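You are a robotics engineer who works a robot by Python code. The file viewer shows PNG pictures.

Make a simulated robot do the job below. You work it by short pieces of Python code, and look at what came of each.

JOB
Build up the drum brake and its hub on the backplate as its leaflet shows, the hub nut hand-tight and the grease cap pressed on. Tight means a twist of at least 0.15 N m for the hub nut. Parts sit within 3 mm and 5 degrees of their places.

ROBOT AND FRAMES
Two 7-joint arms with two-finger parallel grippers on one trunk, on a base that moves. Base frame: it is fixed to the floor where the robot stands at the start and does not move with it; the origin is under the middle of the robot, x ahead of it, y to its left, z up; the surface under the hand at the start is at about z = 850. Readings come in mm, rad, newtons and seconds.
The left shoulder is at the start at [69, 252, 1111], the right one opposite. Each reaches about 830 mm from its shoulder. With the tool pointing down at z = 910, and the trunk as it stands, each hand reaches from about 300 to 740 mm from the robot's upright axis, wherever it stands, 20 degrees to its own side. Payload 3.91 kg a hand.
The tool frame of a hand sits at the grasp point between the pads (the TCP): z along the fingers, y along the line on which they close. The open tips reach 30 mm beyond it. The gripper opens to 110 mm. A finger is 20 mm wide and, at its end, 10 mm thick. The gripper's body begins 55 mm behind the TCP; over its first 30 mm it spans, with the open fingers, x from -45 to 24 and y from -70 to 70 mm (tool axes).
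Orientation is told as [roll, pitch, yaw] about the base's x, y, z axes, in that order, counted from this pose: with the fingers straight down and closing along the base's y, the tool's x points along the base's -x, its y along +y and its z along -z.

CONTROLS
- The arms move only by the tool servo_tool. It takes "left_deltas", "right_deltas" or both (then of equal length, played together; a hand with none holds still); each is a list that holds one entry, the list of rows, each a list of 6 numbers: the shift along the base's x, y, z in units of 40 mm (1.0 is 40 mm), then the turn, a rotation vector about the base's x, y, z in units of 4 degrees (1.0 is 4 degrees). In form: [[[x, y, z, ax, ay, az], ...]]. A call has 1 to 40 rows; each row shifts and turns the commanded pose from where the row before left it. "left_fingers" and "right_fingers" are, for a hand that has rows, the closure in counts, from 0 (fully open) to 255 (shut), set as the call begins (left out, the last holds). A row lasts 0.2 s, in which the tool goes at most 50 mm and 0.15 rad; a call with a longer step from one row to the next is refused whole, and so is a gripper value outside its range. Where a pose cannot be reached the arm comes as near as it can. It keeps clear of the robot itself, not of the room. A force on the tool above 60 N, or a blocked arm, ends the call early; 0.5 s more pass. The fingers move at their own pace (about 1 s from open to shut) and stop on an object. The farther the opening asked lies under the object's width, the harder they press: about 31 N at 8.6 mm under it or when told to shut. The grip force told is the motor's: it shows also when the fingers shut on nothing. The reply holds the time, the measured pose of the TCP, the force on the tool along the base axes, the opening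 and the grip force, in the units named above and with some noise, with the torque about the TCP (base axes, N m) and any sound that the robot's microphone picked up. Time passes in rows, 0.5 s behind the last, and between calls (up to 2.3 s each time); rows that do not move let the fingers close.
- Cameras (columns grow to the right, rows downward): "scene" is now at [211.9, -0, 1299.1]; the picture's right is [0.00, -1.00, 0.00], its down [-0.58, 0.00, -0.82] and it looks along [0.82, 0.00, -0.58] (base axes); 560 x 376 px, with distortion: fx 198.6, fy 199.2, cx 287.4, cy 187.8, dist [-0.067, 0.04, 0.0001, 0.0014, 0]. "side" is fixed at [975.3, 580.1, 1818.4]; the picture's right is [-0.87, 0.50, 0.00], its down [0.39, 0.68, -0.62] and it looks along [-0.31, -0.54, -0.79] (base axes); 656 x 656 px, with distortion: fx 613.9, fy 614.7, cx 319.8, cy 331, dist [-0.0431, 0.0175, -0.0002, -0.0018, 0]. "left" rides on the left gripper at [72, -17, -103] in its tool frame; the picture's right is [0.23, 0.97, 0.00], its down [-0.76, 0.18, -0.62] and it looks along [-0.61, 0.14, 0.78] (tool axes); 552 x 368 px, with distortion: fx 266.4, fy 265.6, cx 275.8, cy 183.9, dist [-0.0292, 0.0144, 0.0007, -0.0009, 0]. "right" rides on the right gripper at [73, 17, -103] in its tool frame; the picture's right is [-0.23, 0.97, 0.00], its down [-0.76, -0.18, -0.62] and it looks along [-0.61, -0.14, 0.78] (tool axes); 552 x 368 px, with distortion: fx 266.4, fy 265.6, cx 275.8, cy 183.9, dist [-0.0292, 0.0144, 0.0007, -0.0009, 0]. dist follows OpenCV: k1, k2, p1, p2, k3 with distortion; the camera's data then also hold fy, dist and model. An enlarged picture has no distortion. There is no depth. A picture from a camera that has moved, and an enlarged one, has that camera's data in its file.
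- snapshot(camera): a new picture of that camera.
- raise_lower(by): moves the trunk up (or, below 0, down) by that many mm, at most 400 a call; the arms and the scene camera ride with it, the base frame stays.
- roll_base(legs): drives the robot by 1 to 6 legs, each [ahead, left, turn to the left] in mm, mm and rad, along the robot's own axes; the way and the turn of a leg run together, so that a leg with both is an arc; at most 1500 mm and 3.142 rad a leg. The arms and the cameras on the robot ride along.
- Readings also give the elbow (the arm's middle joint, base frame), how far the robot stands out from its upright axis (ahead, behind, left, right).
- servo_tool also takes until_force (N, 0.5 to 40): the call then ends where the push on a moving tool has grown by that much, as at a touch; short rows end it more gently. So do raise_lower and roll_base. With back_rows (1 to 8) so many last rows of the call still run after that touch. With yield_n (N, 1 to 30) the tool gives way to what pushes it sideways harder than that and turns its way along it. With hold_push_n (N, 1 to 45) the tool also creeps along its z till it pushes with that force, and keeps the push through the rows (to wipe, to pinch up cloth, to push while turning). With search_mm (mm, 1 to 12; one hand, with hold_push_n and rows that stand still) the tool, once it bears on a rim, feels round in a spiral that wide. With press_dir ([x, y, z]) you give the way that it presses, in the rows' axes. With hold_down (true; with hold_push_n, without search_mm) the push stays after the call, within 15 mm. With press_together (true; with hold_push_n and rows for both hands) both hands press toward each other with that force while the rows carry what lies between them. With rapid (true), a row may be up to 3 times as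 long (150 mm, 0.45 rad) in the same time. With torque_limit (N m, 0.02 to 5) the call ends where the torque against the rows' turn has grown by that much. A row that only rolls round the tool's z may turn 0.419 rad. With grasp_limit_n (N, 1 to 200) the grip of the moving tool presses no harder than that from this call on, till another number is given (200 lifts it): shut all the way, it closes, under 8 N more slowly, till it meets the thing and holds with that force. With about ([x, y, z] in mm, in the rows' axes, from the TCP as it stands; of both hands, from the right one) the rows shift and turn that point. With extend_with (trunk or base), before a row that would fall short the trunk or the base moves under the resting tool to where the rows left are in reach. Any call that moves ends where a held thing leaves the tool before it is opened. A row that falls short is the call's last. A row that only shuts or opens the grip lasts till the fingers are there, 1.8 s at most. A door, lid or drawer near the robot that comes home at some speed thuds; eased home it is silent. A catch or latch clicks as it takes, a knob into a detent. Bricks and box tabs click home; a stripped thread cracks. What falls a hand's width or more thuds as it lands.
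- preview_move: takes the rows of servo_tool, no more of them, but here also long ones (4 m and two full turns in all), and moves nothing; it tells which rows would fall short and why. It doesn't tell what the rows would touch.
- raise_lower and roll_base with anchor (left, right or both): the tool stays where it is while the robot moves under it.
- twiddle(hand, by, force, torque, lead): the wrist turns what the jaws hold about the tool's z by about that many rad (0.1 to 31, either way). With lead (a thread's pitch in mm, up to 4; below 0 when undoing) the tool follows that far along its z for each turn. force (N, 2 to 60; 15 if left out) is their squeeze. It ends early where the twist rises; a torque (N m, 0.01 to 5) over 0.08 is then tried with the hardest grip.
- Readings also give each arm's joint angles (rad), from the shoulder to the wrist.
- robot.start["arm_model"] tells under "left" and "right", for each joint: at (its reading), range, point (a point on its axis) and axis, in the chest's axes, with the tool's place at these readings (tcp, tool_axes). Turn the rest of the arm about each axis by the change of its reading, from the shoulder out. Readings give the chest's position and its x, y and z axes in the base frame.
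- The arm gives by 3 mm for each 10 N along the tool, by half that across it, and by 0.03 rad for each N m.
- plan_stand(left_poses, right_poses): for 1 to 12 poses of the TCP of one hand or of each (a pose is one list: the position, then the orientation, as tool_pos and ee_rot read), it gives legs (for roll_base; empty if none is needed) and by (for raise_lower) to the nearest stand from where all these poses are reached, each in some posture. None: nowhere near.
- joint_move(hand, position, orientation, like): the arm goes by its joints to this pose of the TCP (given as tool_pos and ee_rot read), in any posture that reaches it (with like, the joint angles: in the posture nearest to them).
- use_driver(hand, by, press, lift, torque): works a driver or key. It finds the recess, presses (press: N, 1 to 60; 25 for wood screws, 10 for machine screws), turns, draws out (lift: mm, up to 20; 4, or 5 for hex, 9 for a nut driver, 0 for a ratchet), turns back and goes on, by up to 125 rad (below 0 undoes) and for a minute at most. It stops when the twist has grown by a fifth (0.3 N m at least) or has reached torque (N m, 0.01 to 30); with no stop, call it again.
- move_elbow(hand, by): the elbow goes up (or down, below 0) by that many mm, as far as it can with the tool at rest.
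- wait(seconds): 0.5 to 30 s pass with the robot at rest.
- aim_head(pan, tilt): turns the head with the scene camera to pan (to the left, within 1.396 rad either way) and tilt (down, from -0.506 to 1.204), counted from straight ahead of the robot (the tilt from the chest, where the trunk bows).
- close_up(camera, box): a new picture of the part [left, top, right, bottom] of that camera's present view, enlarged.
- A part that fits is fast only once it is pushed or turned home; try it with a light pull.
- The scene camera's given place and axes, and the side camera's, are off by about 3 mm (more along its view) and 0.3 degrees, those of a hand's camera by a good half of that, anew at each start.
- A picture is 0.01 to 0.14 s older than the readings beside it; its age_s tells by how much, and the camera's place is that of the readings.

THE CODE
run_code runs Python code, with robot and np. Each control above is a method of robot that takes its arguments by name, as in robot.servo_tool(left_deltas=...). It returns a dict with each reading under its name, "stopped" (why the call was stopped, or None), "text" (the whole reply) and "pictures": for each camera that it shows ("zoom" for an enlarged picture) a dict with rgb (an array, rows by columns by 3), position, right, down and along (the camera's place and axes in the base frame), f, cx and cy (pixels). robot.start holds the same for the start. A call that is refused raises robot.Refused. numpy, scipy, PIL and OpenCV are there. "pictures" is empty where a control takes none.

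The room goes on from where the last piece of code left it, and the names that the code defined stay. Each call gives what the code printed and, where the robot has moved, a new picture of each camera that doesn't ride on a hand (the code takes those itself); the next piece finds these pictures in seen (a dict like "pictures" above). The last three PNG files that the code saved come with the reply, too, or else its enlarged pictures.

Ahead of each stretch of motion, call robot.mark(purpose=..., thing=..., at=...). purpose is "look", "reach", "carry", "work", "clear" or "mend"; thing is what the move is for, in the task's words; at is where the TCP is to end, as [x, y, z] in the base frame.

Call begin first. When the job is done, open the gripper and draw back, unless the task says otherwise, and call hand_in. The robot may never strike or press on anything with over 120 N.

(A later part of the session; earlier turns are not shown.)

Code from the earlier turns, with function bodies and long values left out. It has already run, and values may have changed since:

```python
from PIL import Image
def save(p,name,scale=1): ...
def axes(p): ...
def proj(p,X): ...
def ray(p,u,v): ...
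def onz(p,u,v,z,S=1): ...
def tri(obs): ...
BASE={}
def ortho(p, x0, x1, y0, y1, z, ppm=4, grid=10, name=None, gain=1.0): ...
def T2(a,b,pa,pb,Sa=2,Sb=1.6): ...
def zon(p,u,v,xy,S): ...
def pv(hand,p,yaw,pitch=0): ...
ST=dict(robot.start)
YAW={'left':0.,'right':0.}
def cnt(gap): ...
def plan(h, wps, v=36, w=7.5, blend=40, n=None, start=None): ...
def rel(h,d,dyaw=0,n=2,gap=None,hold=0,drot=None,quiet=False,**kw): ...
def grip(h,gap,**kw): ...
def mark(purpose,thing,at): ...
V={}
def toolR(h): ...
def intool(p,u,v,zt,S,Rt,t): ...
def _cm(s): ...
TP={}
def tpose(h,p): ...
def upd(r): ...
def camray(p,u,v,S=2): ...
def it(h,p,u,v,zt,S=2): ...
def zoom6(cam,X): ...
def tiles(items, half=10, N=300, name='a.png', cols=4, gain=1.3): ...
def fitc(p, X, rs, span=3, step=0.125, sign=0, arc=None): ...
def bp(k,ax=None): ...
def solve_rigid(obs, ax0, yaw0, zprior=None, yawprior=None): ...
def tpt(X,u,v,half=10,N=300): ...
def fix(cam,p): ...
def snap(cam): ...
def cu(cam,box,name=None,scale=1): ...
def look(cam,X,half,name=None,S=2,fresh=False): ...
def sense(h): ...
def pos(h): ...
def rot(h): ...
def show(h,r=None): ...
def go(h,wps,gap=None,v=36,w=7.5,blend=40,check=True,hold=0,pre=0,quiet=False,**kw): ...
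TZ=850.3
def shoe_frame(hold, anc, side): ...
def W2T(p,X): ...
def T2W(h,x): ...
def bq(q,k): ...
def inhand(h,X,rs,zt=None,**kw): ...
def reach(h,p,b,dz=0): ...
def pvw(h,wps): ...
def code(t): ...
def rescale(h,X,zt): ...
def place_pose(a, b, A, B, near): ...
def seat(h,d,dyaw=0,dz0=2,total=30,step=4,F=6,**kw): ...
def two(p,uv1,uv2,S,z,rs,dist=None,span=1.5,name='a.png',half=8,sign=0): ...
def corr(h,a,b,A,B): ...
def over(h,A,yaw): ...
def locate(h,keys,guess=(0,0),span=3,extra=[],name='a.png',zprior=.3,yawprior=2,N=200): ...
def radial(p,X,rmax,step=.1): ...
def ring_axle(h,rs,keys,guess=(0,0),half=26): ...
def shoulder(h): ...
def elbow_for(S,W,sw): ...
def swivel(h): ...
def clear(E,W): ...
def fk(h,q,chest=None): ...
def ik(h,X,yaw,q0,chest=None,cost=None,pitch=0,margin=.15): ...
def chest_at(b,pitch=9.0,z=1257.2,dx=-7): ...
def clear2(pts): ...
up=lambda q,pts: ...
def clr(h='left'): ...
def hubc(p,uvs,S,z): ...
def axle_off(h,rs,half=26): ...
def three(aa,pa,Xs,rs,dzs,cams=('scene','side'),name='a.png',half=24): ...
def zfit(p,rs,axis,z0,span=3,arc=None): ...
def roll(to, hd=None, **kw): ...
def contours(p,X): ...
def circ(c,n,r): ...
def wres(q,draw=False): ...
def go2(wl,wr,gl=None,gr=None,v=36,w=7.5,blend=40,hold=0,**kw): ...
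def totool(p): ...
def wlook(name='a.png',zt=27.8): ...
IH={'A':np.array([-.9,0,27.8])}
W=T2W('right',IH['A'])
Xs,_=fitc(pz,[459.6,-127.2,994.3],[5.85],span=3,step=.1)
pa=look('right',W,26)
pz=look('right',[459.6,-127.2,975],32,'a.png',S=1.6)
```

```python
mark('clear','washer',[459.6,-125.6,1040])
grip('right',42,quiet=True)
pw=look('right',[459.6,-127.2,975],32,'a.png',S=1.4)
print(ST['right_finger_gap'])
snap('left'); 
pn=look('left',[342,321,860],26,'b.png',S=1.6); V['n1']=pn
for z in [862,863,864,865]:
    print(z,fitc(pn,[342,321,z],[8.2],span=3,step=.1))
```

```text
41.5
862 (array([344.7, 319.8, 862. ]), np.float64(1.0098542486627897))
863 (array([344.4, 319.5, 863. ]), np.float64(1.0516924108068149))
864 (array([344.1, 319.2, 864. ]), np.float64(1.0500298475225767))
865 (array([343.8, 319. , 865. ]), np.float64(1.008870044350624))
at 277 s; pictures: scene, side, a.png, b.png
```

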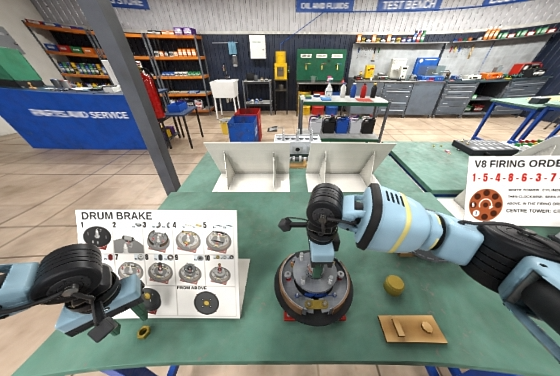

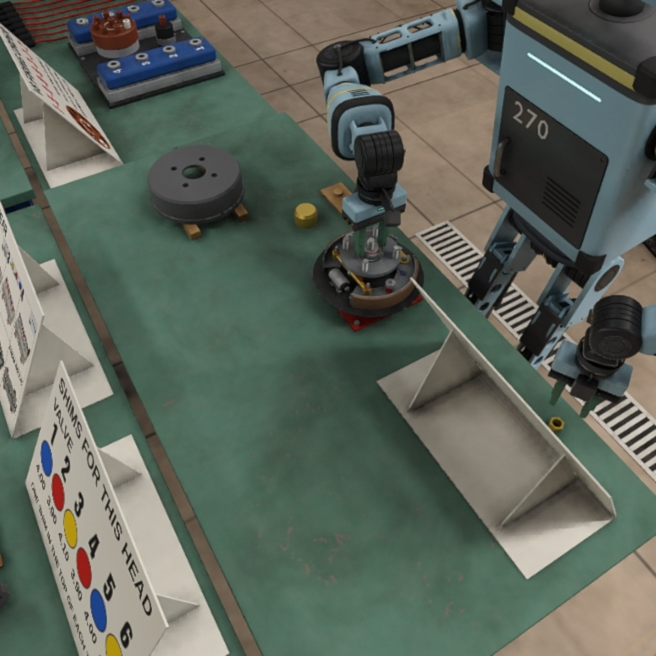

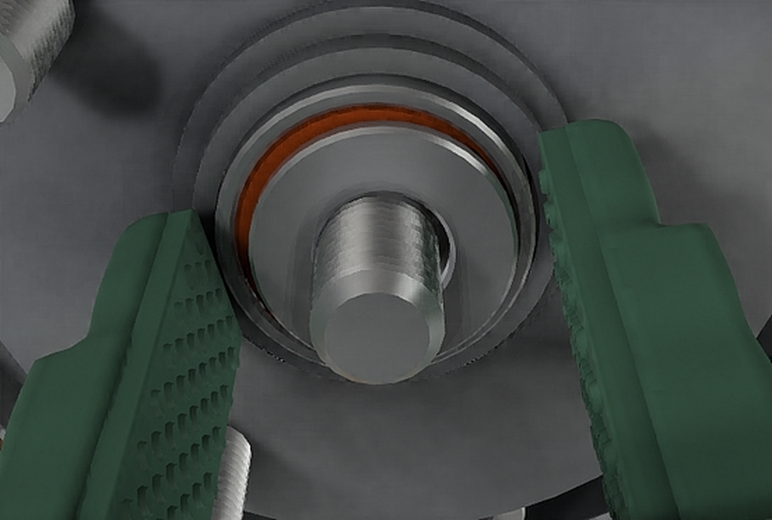

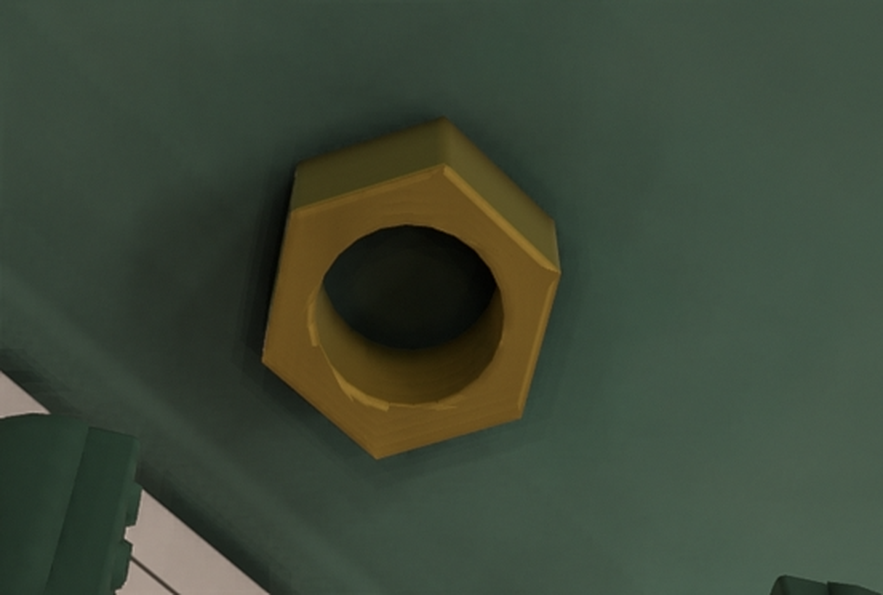

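```python
S=1.6
B=[onz(pn,u,v,TZ,S) for u,v in [(296,165),(443,117),(554,221)]]
print(np.array(B))
for z in [861,862,863,864]:
    T=np.array([onz(pn,u,v,z,S) for u,v in [(291,211),(446,166),(561,271),(521,418),(378,458),(263,359)]])
    c=T.mean(0); print(z,c,'r',np.linalg.norm(T-c,axis=1),'ang',np.degrees(np.arctan2(*(T-c)[:,[1,0]].T)),'d',(T[:3]-np.array(B))[:,:2].mean(0))
print(TP['left'][1],pos('left'),YAW)
print(pvw('left',[(344,319.5,882,31.5)]))
```

```text
[[345.16 305.85 850.3 ]
 [332.86 312.29 850.3 ]
 [332.34 326.08 850.3 ]]
861 [344.94 320.09 861.  ] r [13.95 13.71 13.94 13.94 13.88 13.84] ang [ -88.25 -148.67  152.11   91.17   31.89  -28.99] d [0.29 0.49]
862 [344.64 319.81 862.  ] r [13.88 13.64 13.86 13.86 13.81 13.77] ang [ -88.25 -148.67  152.11   91.17   31.89  -28.99] d [0.03 0.24]
863 [344.35 319.53 863.  ] r [13.81 13.57 13.79 13.79 13.73 13.7 ] ang [ -88.25 -148.67  152.11   91.17   31.89  -28.99] d [-0.22 -0.01]
864 [344.05 319.26 864.  ] r [13.74 13.5  13.72 13.72 13.66 13.62] ang [ -88.25 -148.67  152.11   91.17   31.89  -28.99] d [-0.48 -0.26]
[343.24 321.3  947.81] [342.12 321.4  947.41] {'left': np.float64(31.47032185057786), 'right': np.float64(-89.796259022339)}
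every row is in reach
at 277 s; pictures: scene, side
```

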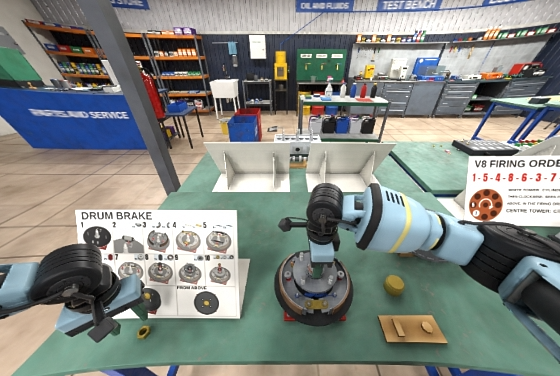

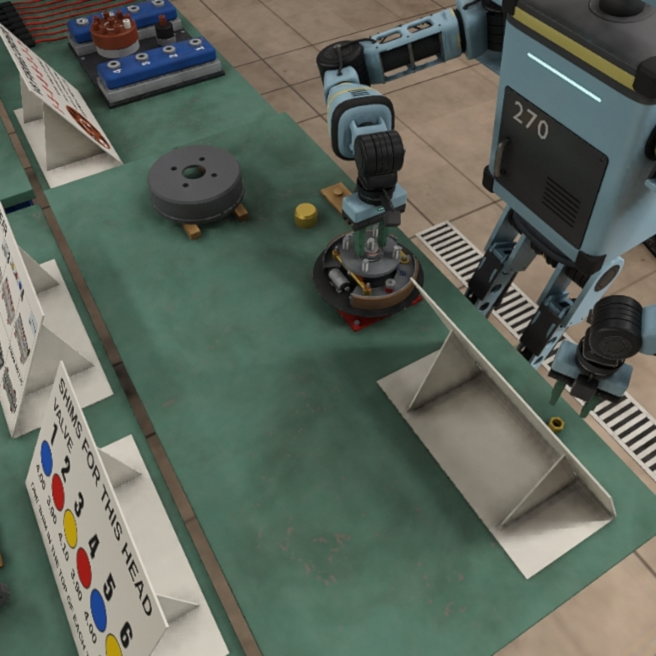

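```python
mark('clear','washer',[560,-430,1090])
go('right',[(459.6,-125.6,1065,-90),(560,-430,1090,-90)],blend=30)
snap('right'); V['dr0']=BASE['right']; save(BASE['right'],'a.png',2) if False else Image.fromarray(BASE['right']['rgb']).resize((1104,736),Image.LANCZOS).save('a.png')
NUT=np.array([344.4,319.6,TZ])
mark('reach','hub nut',[344,319.6,883.3])
go('left',[(343.8,319.6,883.3,31.5)],v=25)
snap('left'); pn=look('left',[344.4,319.6,860],26,'b.png',S=1.4)
print(fitc(pn,[344.4,319.6,863],[8.2],span=3,step=.1),TP['left'][1],T2W('left',[0,0,20]))
```

```text
right pos [ 560.34 -430.28 1089.25] (cam-read [-0.12 -1.76  0.31] ) rp [0.24 0.09] yaw -90.36 F [-0.6, -0.7, -0.5] T [0.02, -0.04, -0.01] gap 41.5 grip 0.1 elbow [275.5, -545.0, 1227.0] q7 -1.08
left pos [343.03 320.22 883.54] (cam-read [ 2.05 -0.96  0.08] ) rp [0.01 0.05] yaw 31.53 F [-0.6, 0.7, 1.1] T [0.01, -0.01, 0.02] gap 42.0 grip 0.0 elbow [159.4, 512.4, 1231.2] q7 -1.68
(array([344.3, 319.4, 863. ]), np.float64(0.9591152489185333)) [344.05 319.74 883.58] [344.08 319.74 863.58]
at 281 s; pictures: scene, side, a.png, b.png
```

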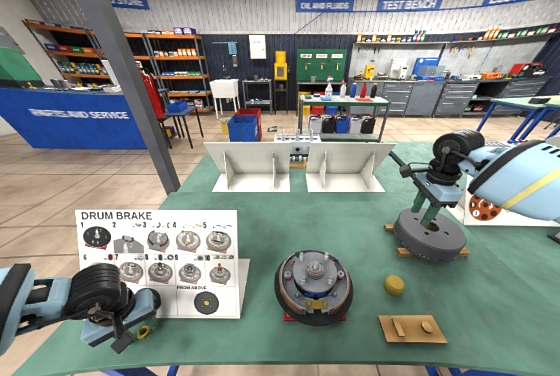

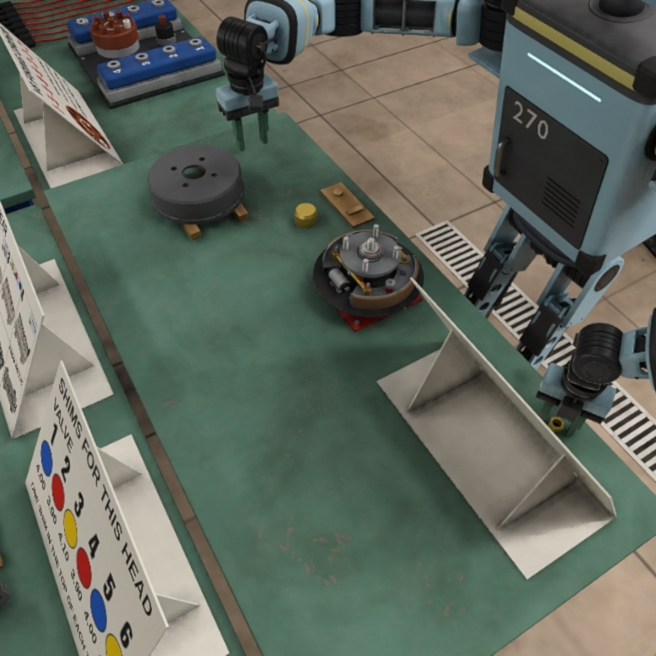

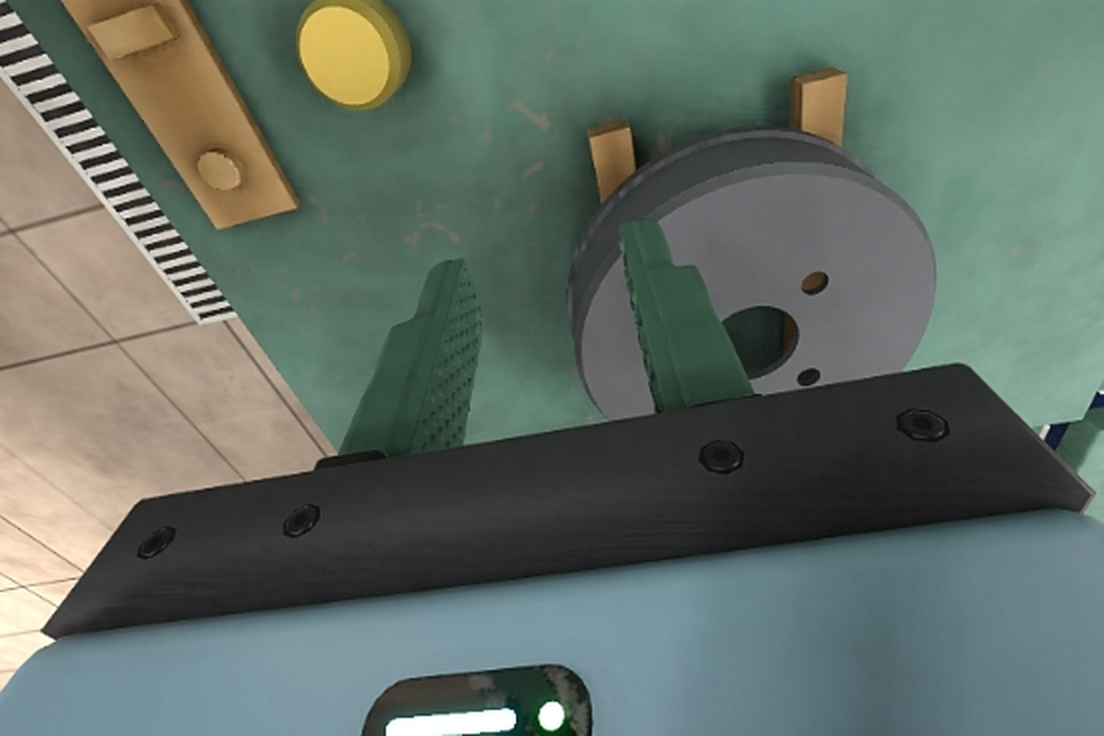

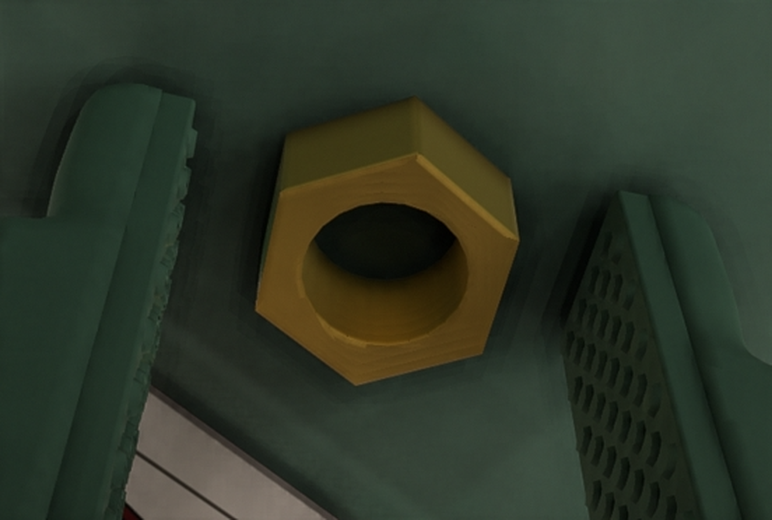

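```python
grip('left',0,grasp_limit_n=15)
snap('left'); pn=look('left',[344.4,319.6,860],26,'b.png',S=1.4)
c,s=fitc(pn,[344.4,319.6,863],[8.2],span=3,step=.1); IH['N']=W2T(pn,c); IH['Nb']=W2T(pn,[c[0],c[1],TZ]); print(c,IH['N'],IH['Nb'])
for yw in [31.5,60,90]:
    wps=[(343,320,1000,31.5),(343,150,1045,31.5+(yw-31.5)*.3),(375,0,1045,31.5+(yw-31.5)*.65),(459.6,-127.2,1045,yw),(459.6,-127.2,1032,yw)]
    print(yw,pvw('left',wps))
```

```text
left pos [343.25 320.22 883.46] (cam-read [ 2.1  -0.95  0.11] ) rp [0.01 0.04] yaw 31.53 F [-0.2, 1.0, 0.5] T [0.01, 0.02, -0.01] gap 23.3 grip 14.9 elbow [159.4, 512.4, 1231.2] q7 -1.68
   {'left_mean force': [-0.19, -0.04, 0.16]}
[344.5 319.6 863. ] [-0.06 -0.22 20.52] [-0.03 -0.21 33.22]
31.5 every row is in reach
60 every row is in reach
90 every row is in reach
at 283 s; pictures: scene, side, b.png
```

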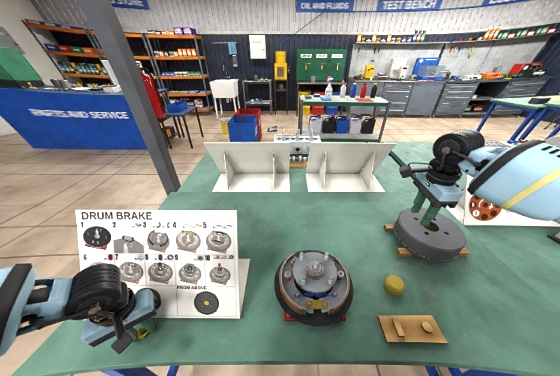

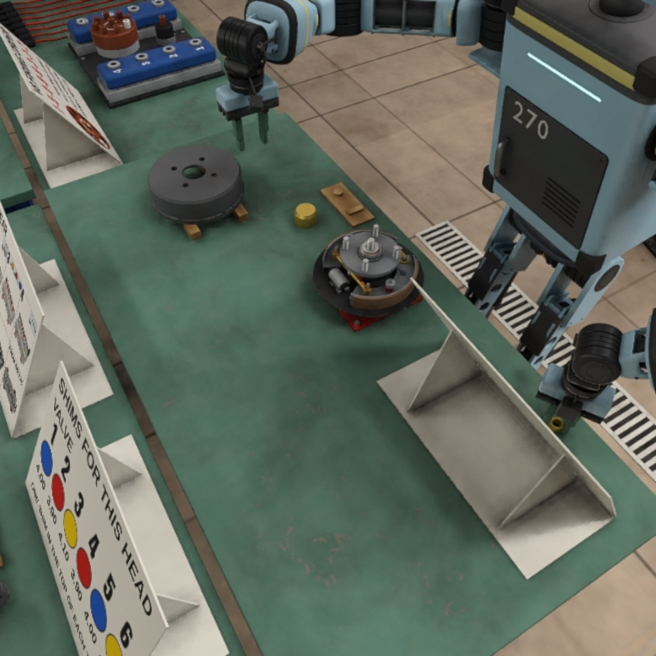

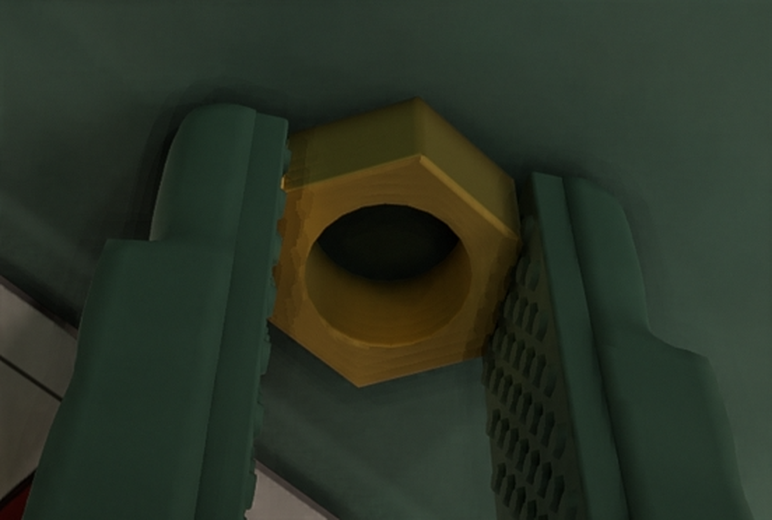

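```python
yw=90
mark('carry','hub nut',[459.6,-127.2,1027])
wps=[(343,320,1000,31.5),(343,150,1048,49),(375,0,1050,70),(459.6,-127.2,1050,yw),(459.6,-127.2,1031.5,yw)]
go('left',wps,blend=30,hold=1)
snap('left'); W=T2W('left',IH['N']); pn=look('left',W,22,'a.png',S=1.6)
c,s=fitc(pn,W,[8.2],span=2,step=.1); print('slip',W2T(pn,c)-IH['N'],c,T2W('left',IH['Nb']))
ps=look('side',[459.6,-127.2,995],40,'b.png',S=1.2)
print(ST["left joints allow a turn about the tool's z of"])
```

```text
left pos [ 459.79 -128.58 1030.61] (cam-read [ 1.19 -1.57 -0.17] ) rp [ 0.14 -0.06] yaw 90.22 F [-0.8, -0.3, 0.1] T [0.0, 0.02, -0.02] gap 23.3 grip 14.6 elbow [378.3, 165.8, 1271.3] q7 -0.17
slip [-0.   0.1  0. ] [ 460.45 -129.29 1010.01] [ 460.51 -129.29  997.31]
[2.793, -3.142]
at 287 s; pictures: scene, side, a.png, b.png
```

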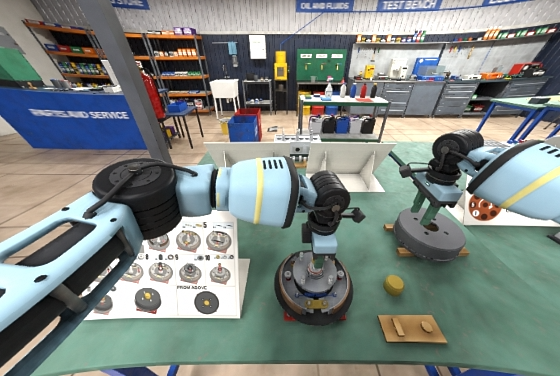

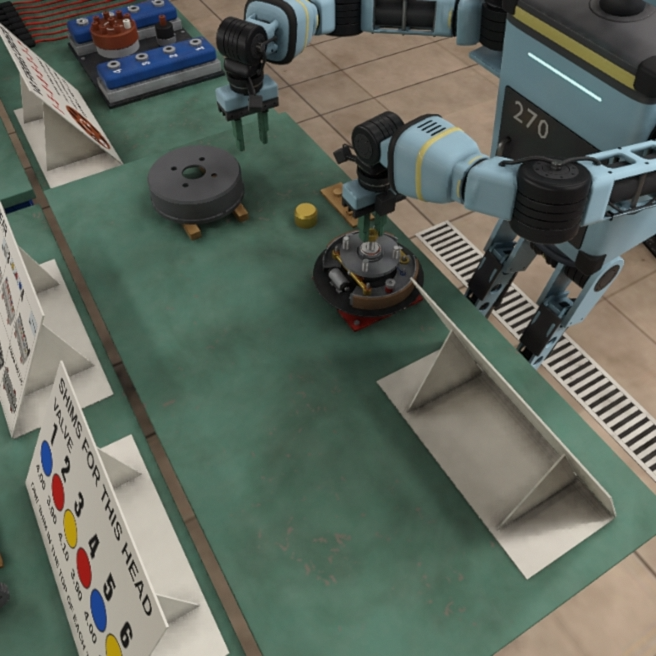

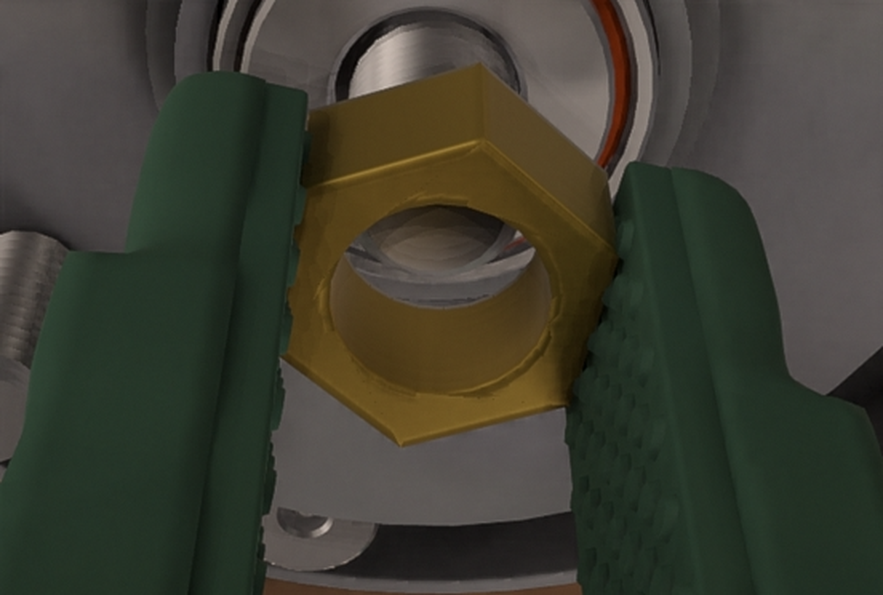

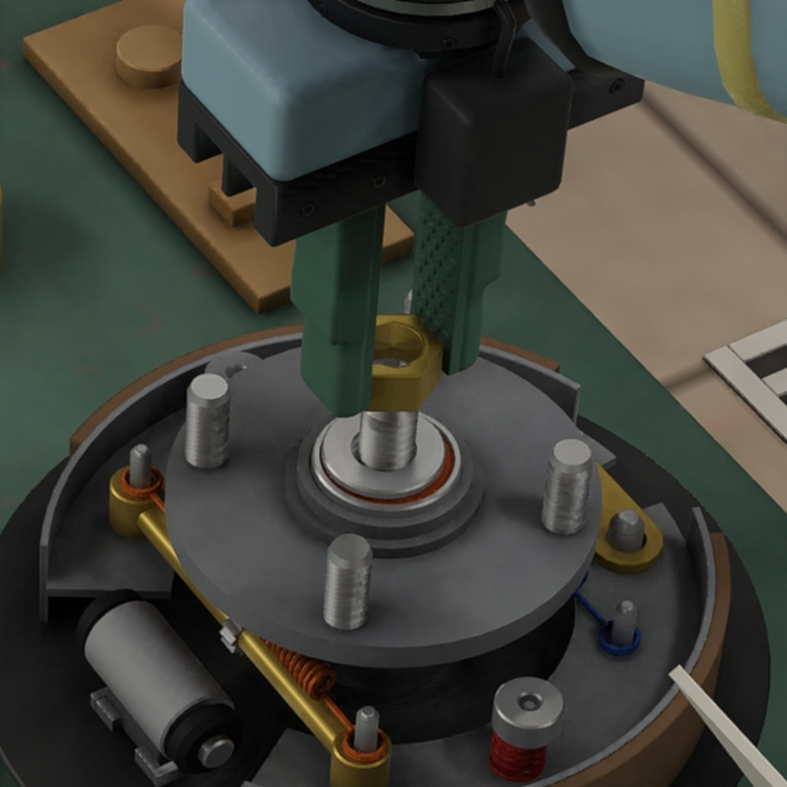

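```python
Nb=T2W('left',IH['Nb'])
pz=zoom6('left',[Nb[0],Nb[1],994.3])
Xs,s=fitc(pz,[Nb[0],Nb[1],994.3],[5.85],span=3,step=.1,arc=range(40,141,5)); print(Xs-Nb,s)
pb=look('left',[459.6,-127.2,965],70)
Xf,s=fitc(pb,[Nb[0],Nb[1],969],[23.75],span=3,step=.1,arc=range(200,340,5)); print('pilot',Xf-Nb,s)
Xf,s=fitc(pb,[Nb[0],Nb[1],960.5],[62],span=3,step=.1); print('flange',Xf-Nb,s)
tiles([('nut axis',pz,[Nb[0],Nb[1],994.3],[5.85]),('fit',pz,Xs,[5.85])],half=10,N=450)
```

```text
[-3.   -0.3  -3.01] 0.5841173472858611
pilot [  0.3    1.4  -28.31] 0.6795916578599385
flange [ -2.4    2.   -36.81] 0.456376081208388
at 287 s; pictures: a.png
```

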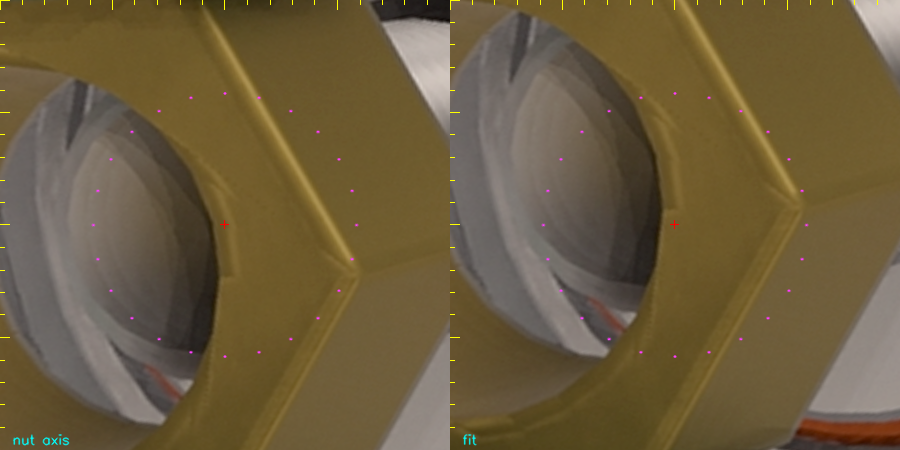

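```python
r=seat('left',(.3,1.3),0,dz0=1,total=14,step=1.5,F=4)
snap('left'); W=T2W('left',IH['N']); pn=look('left',W,22,'a.png',S=1.6)
c,s=fitc(pn,W,[8.2],span=2,step=.1); print('slip',W2T(pn,c)-IH['N'],c,T2W('left',IH['Nb']))
ps=look('side',[459.6,-127.2,995],40,'b.png',S=1.2)
```

```text
left pos [ 459.93 -126.71 1017.84] (cam-read [ 0.87 -0.41 -1.52] ) rp [ 0.04 -0.02] yaw 90.03 F [0.0, 0.4, -0.3] T [0.0, -0.02, 0.03] gap 23.3 grip 14.0 elbow [377.7, 168.3, 1262.8] q7 -0.17
  went down 12.8
slip [0.  0.1 0. ] [ 460.46 -126.84  996.57] [ 460.53 -126.85  983.87]
at 290 s; pictures: scene, side, a.png, b.png
```

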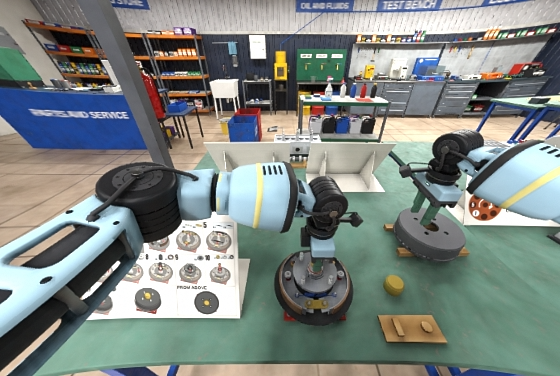

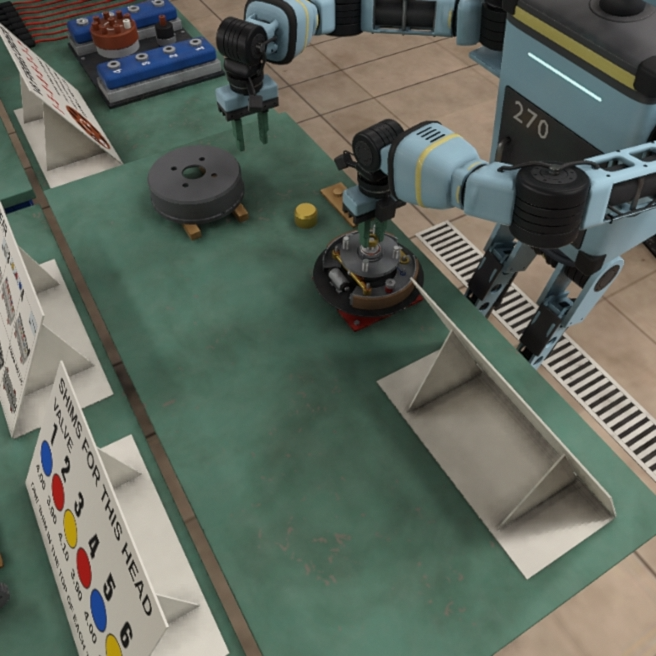

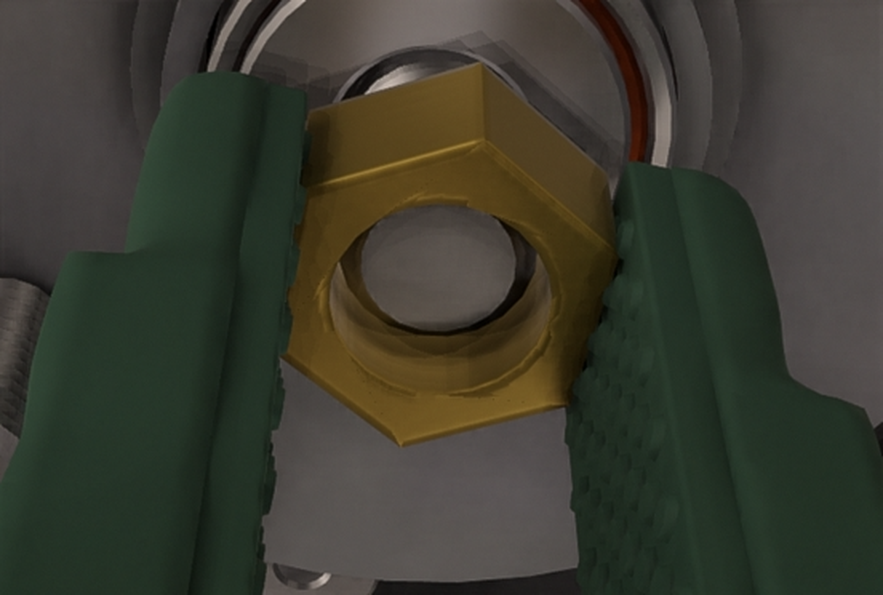

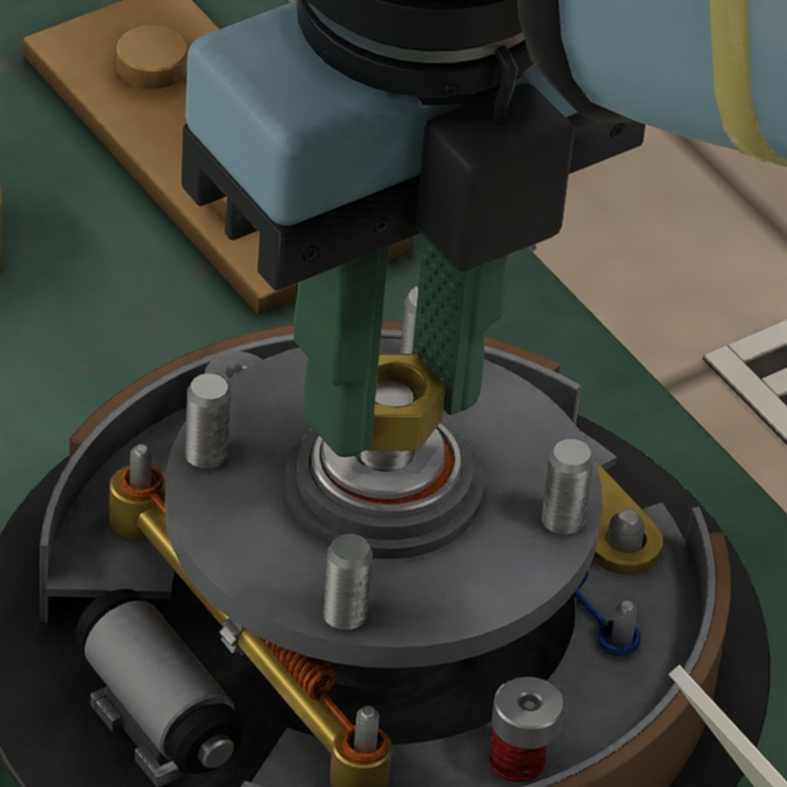

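```python
r=seat('left',(0,0),0,dz0=1,total=12,step=1.2,F=4)
snap('left'); W=T2W('left',IH['N']); pn=look('left',W,22,'a.png',S=1.6)
c,s=fitc(pn,W,[8.2],span=2,step=.1); print('slip',W2T(pn,c)-IH['N'],c,T2W('left',IH['Nb']))
ps=look('side',[459.6,-127.2,985],40,'b.png',S=1.2)
```

```text
left pos [ 459.78 -126.62 1014.9 ] (cam-read [ 0.55 -0.84  0.79] ) rp [-0.01 -0.08] yaw 90.06 F [0.2, -0.6, -0.5] T [-0.05, 0.02, -0.02] gap 23.3 grip 14.4 elbow [377.3, 165.9, 1261.5] q7 -0.17
  STOPPED: stopped in row 7 (left hand): the force on the tool changed by as much as was asked; the commanded pose now li
  went down 2.9
slip [ 0.3  0.  -0. ] [ 460.27 -127.23  994.78] [ 460.27 -126.91  982.08]
at 292 s; pictures: scene, side, a.png, b.png
```

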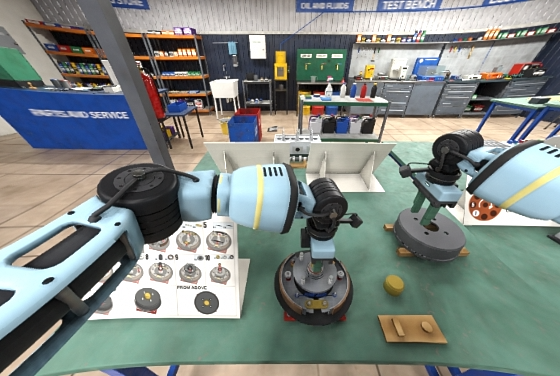

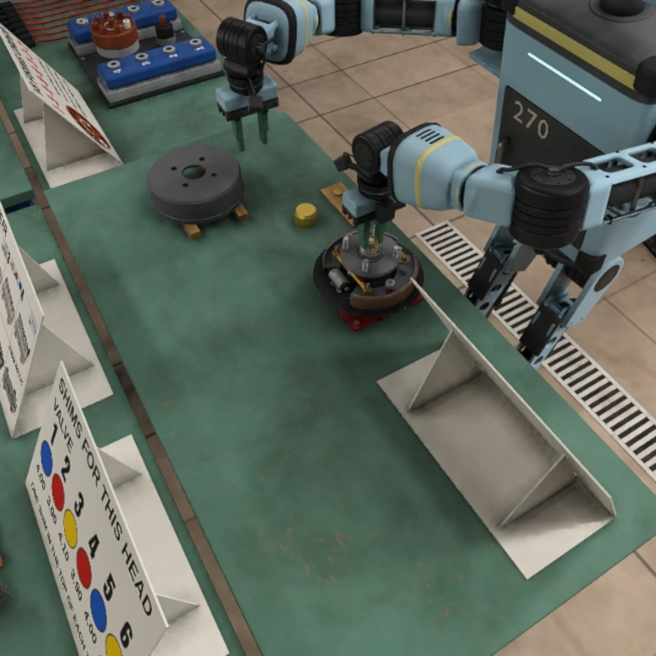

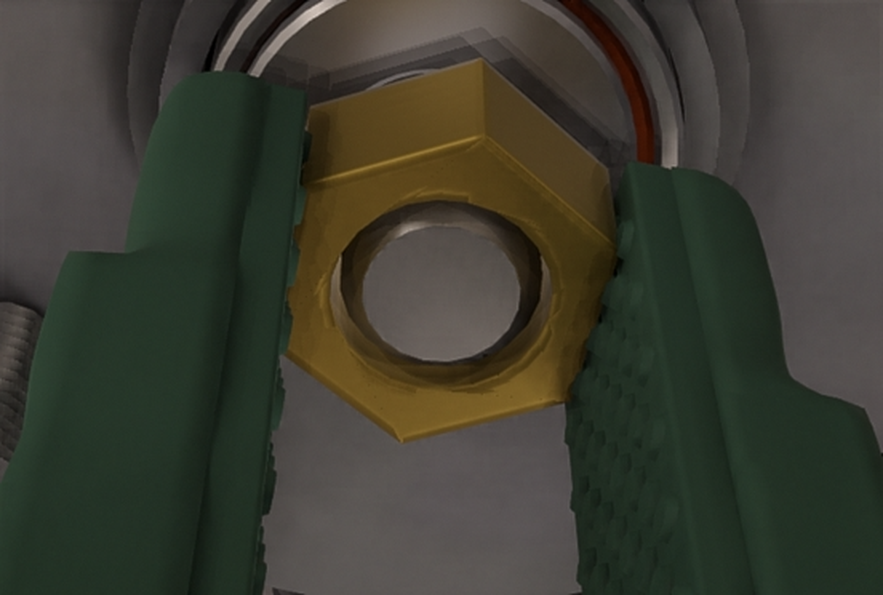

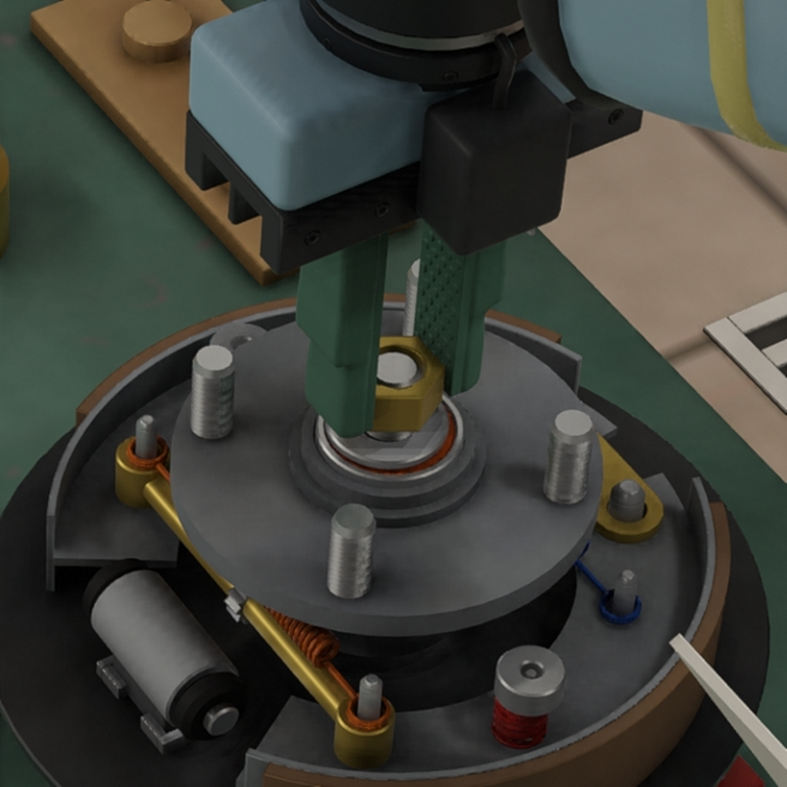

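```python
mark('work','hub nut',[459.8,-126.6,1007])
r=upd(robot.twiddle(hand='left',by=6.28,force=15,torque=0.3,lead=1.5)); show('left',r)
print(r['text'][-600:])
snap('left'); pn=look('left',[460.3,-127,990],24,'a.png',S=1.6)
ps=look('side',[459.6,-127.2,985],40,'b.png',S=1.2)
```

```text
left pos [ 460.27 -126.02 1012.75] (cam-read [ 4.54 -0.03  0.3 ] ) rp [-0.25 -0.02] yaw 89.67 F [-0.3, -0.3, -0.3] T [0.0, 0.03, 0.0] gap 37.7 grip 0.0 elbow [379.3, 173.4, 1244.4] q7 -0.17
   {'left_mean force': [0.25, -0.14, 0.13], 'fingers rolled': 6.283, 'strokes': 4}
0.001, -1.577]
right_contact_force: [0.2, -0.1, -0.3]
right_mean force: [-0.08, -0.12, 0.06]
right_wrist_torque: [0.01, -0.01, 0.0]
right_finger_gap: 41.5
right_gripper_force: 0.0
right_joint angles: [1.559, 0.892, -1.246, 1.4, -1.705, 1.749, -1.08]
right_elbow: [278.4, -545.1, 1230.0]
trunk travel left (down, up): [-509.0, 6.0]
robot x, y, heading: [37.1, -54.5, 0.003]
stands out: [576.0, 280.0, 307.0, 566.0]
chest position: [27.0, -53.3, 1257.8]
chest axes: [[0.9893, 0.0043, -0.1459], [-0.0043, 1.0, 0.0], [0.1459, 0.0006, 0.9893]]
head pan, tilt: [0.0, 0.614]
fingers rolled: 6.283
strokes: 4
at 316 s; pictures: scene, side, a.png, b.png
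```

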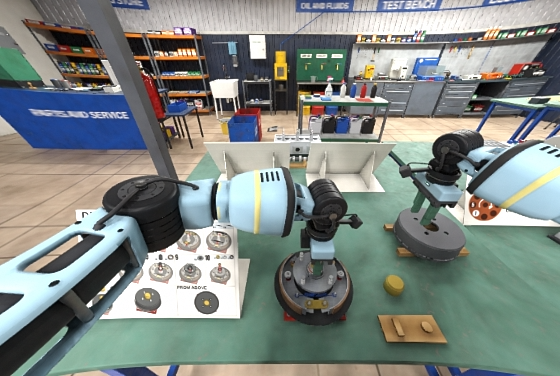

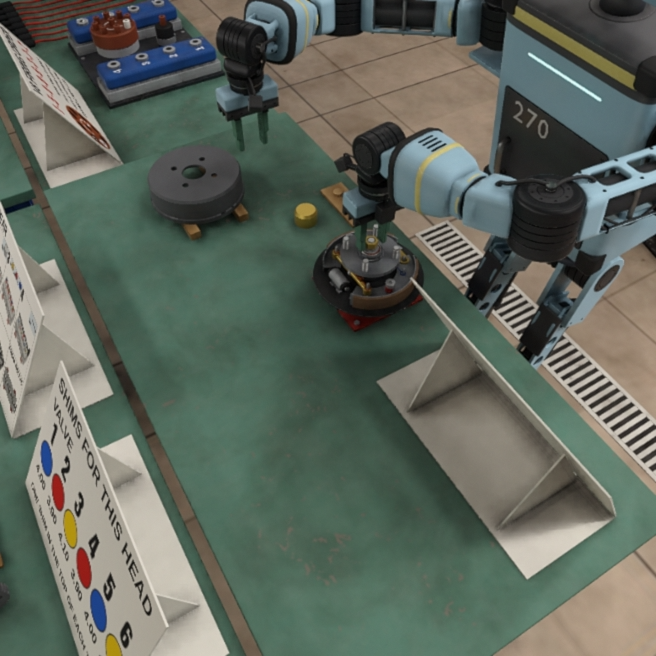

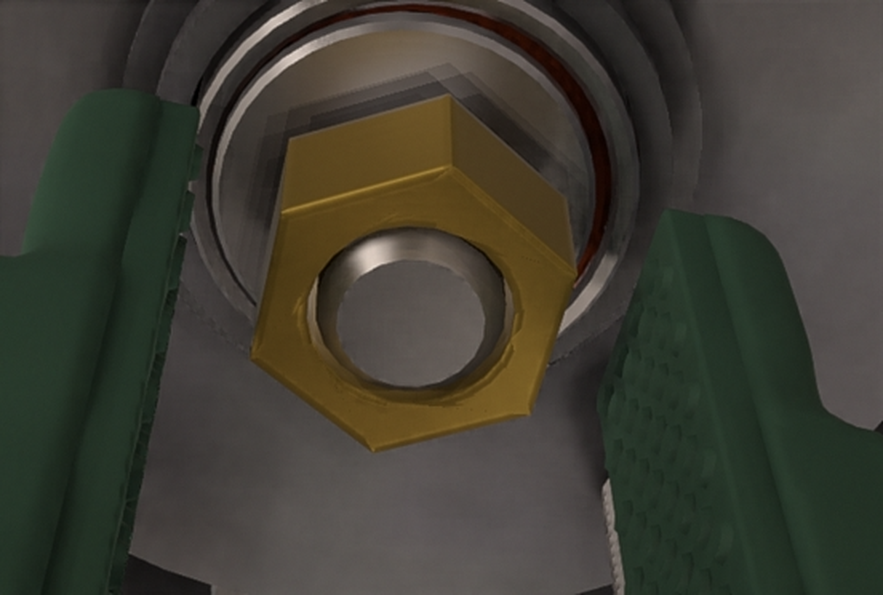

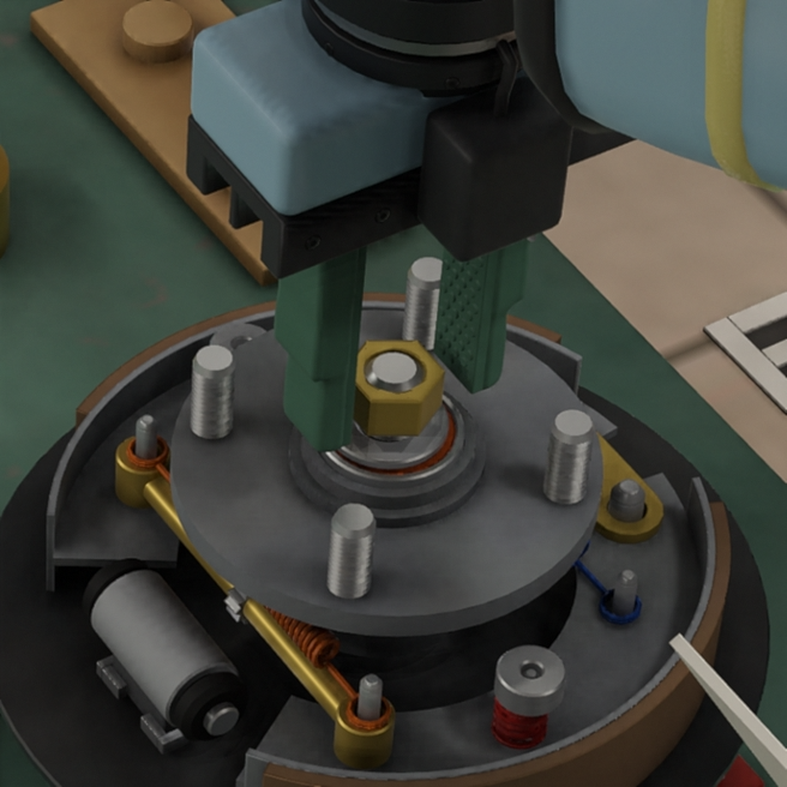

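```python
def nutz(pn,uv,S=1.6,ua=None):
    # height of the nut's top from the concentricity with the axle's flat
    Xa,_=fitc(pn,[460.5,-127,994.3],[5.85],span=3,step=.1)
    best=None
    for z in np.arange(982,998,.1):
        T=np.array([onz(pn,u,v,z,S) for u,v in uv]); e=np.linalg.norm(T.mean(0)[:2]-Xa[:2])
        if best is None or e<best[0]: best=(e,z,np.linalg.norm(T-T.mean(0),axis=1).mean(),np.degrees(np.arctan2(*(T-T.mean(0))[0,[1,0]])))
    return Xa,best
print(nutz(pn,[(283,212),(451,166),(577,274),(529,414),(374,450),(252,357)]))
print(T2W('left',[0,0,20]),TP['left'][1])
```

```text
(array([ 462.9, -126.8,  994.3]), (np.float64(0.09024363166171967), np.float64(993.1000000000025), np.float64(13.613035093358413), np.float64(-30.59265988561596)))
[ 462.62 -126.01  992.9 ] [ 462.54 -126.03 1012.9 ]
at 316 s; pictures: none, as the robot has not moved
```

```python
r=upd(robot.twiddle(hand='left',by=31,force=15,torque=0.3,lead=1.5)); show('left',r)
print(r['text'][-400:])
snap('left'); pn=look('left',[460.3,-127,985],24,'a.png',S=1.6)
ps=look('side',[459.6,-127.2,985],40,'b.png',S=1.2)
```

```text
left pos [ 459.77 -126.18 1009.25] (cam-read [ 1.53 -0.76  1.69] ) rp [-0.25  0.56] yaw 143.35 F [-0.8, -0.3, -0.4] T [0.03, -0.02, -0.01] gap 36.9 grip 0.0 elbow [376.2, 173.3, 1213.8] q7 0.76
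  STOPPED: the twist at the wrist rose to the torque asked for
   {'left_mean force': [0.11, 0.1, 0.25], 'fingers rolled': 18.64, 'strokes': 10}
 [278.4, -545.1, 1230.0]
trunk travel left (down, up): [-509.0, 6.0]
robot x, y, heading: [37.1, -54.5, 0.003]
stands out: [576.0, 280.0, 308.0, 566.0]
chest position: [27.0, -53.3, 1257.8]
chest axes: [[0.9893, 0.0043, -0.1459], [-0.0043, 1.0, 0.0], [0.1459, 0.0006, 0.9893]]
head pan, tilt: [0.0, 0.614]
fingers rolled: 18.64
strokes: 10
stopped: the twist at the wrist rose to the torque asked for
at 394 s; pictures: scene, side, a.png, b.png
```

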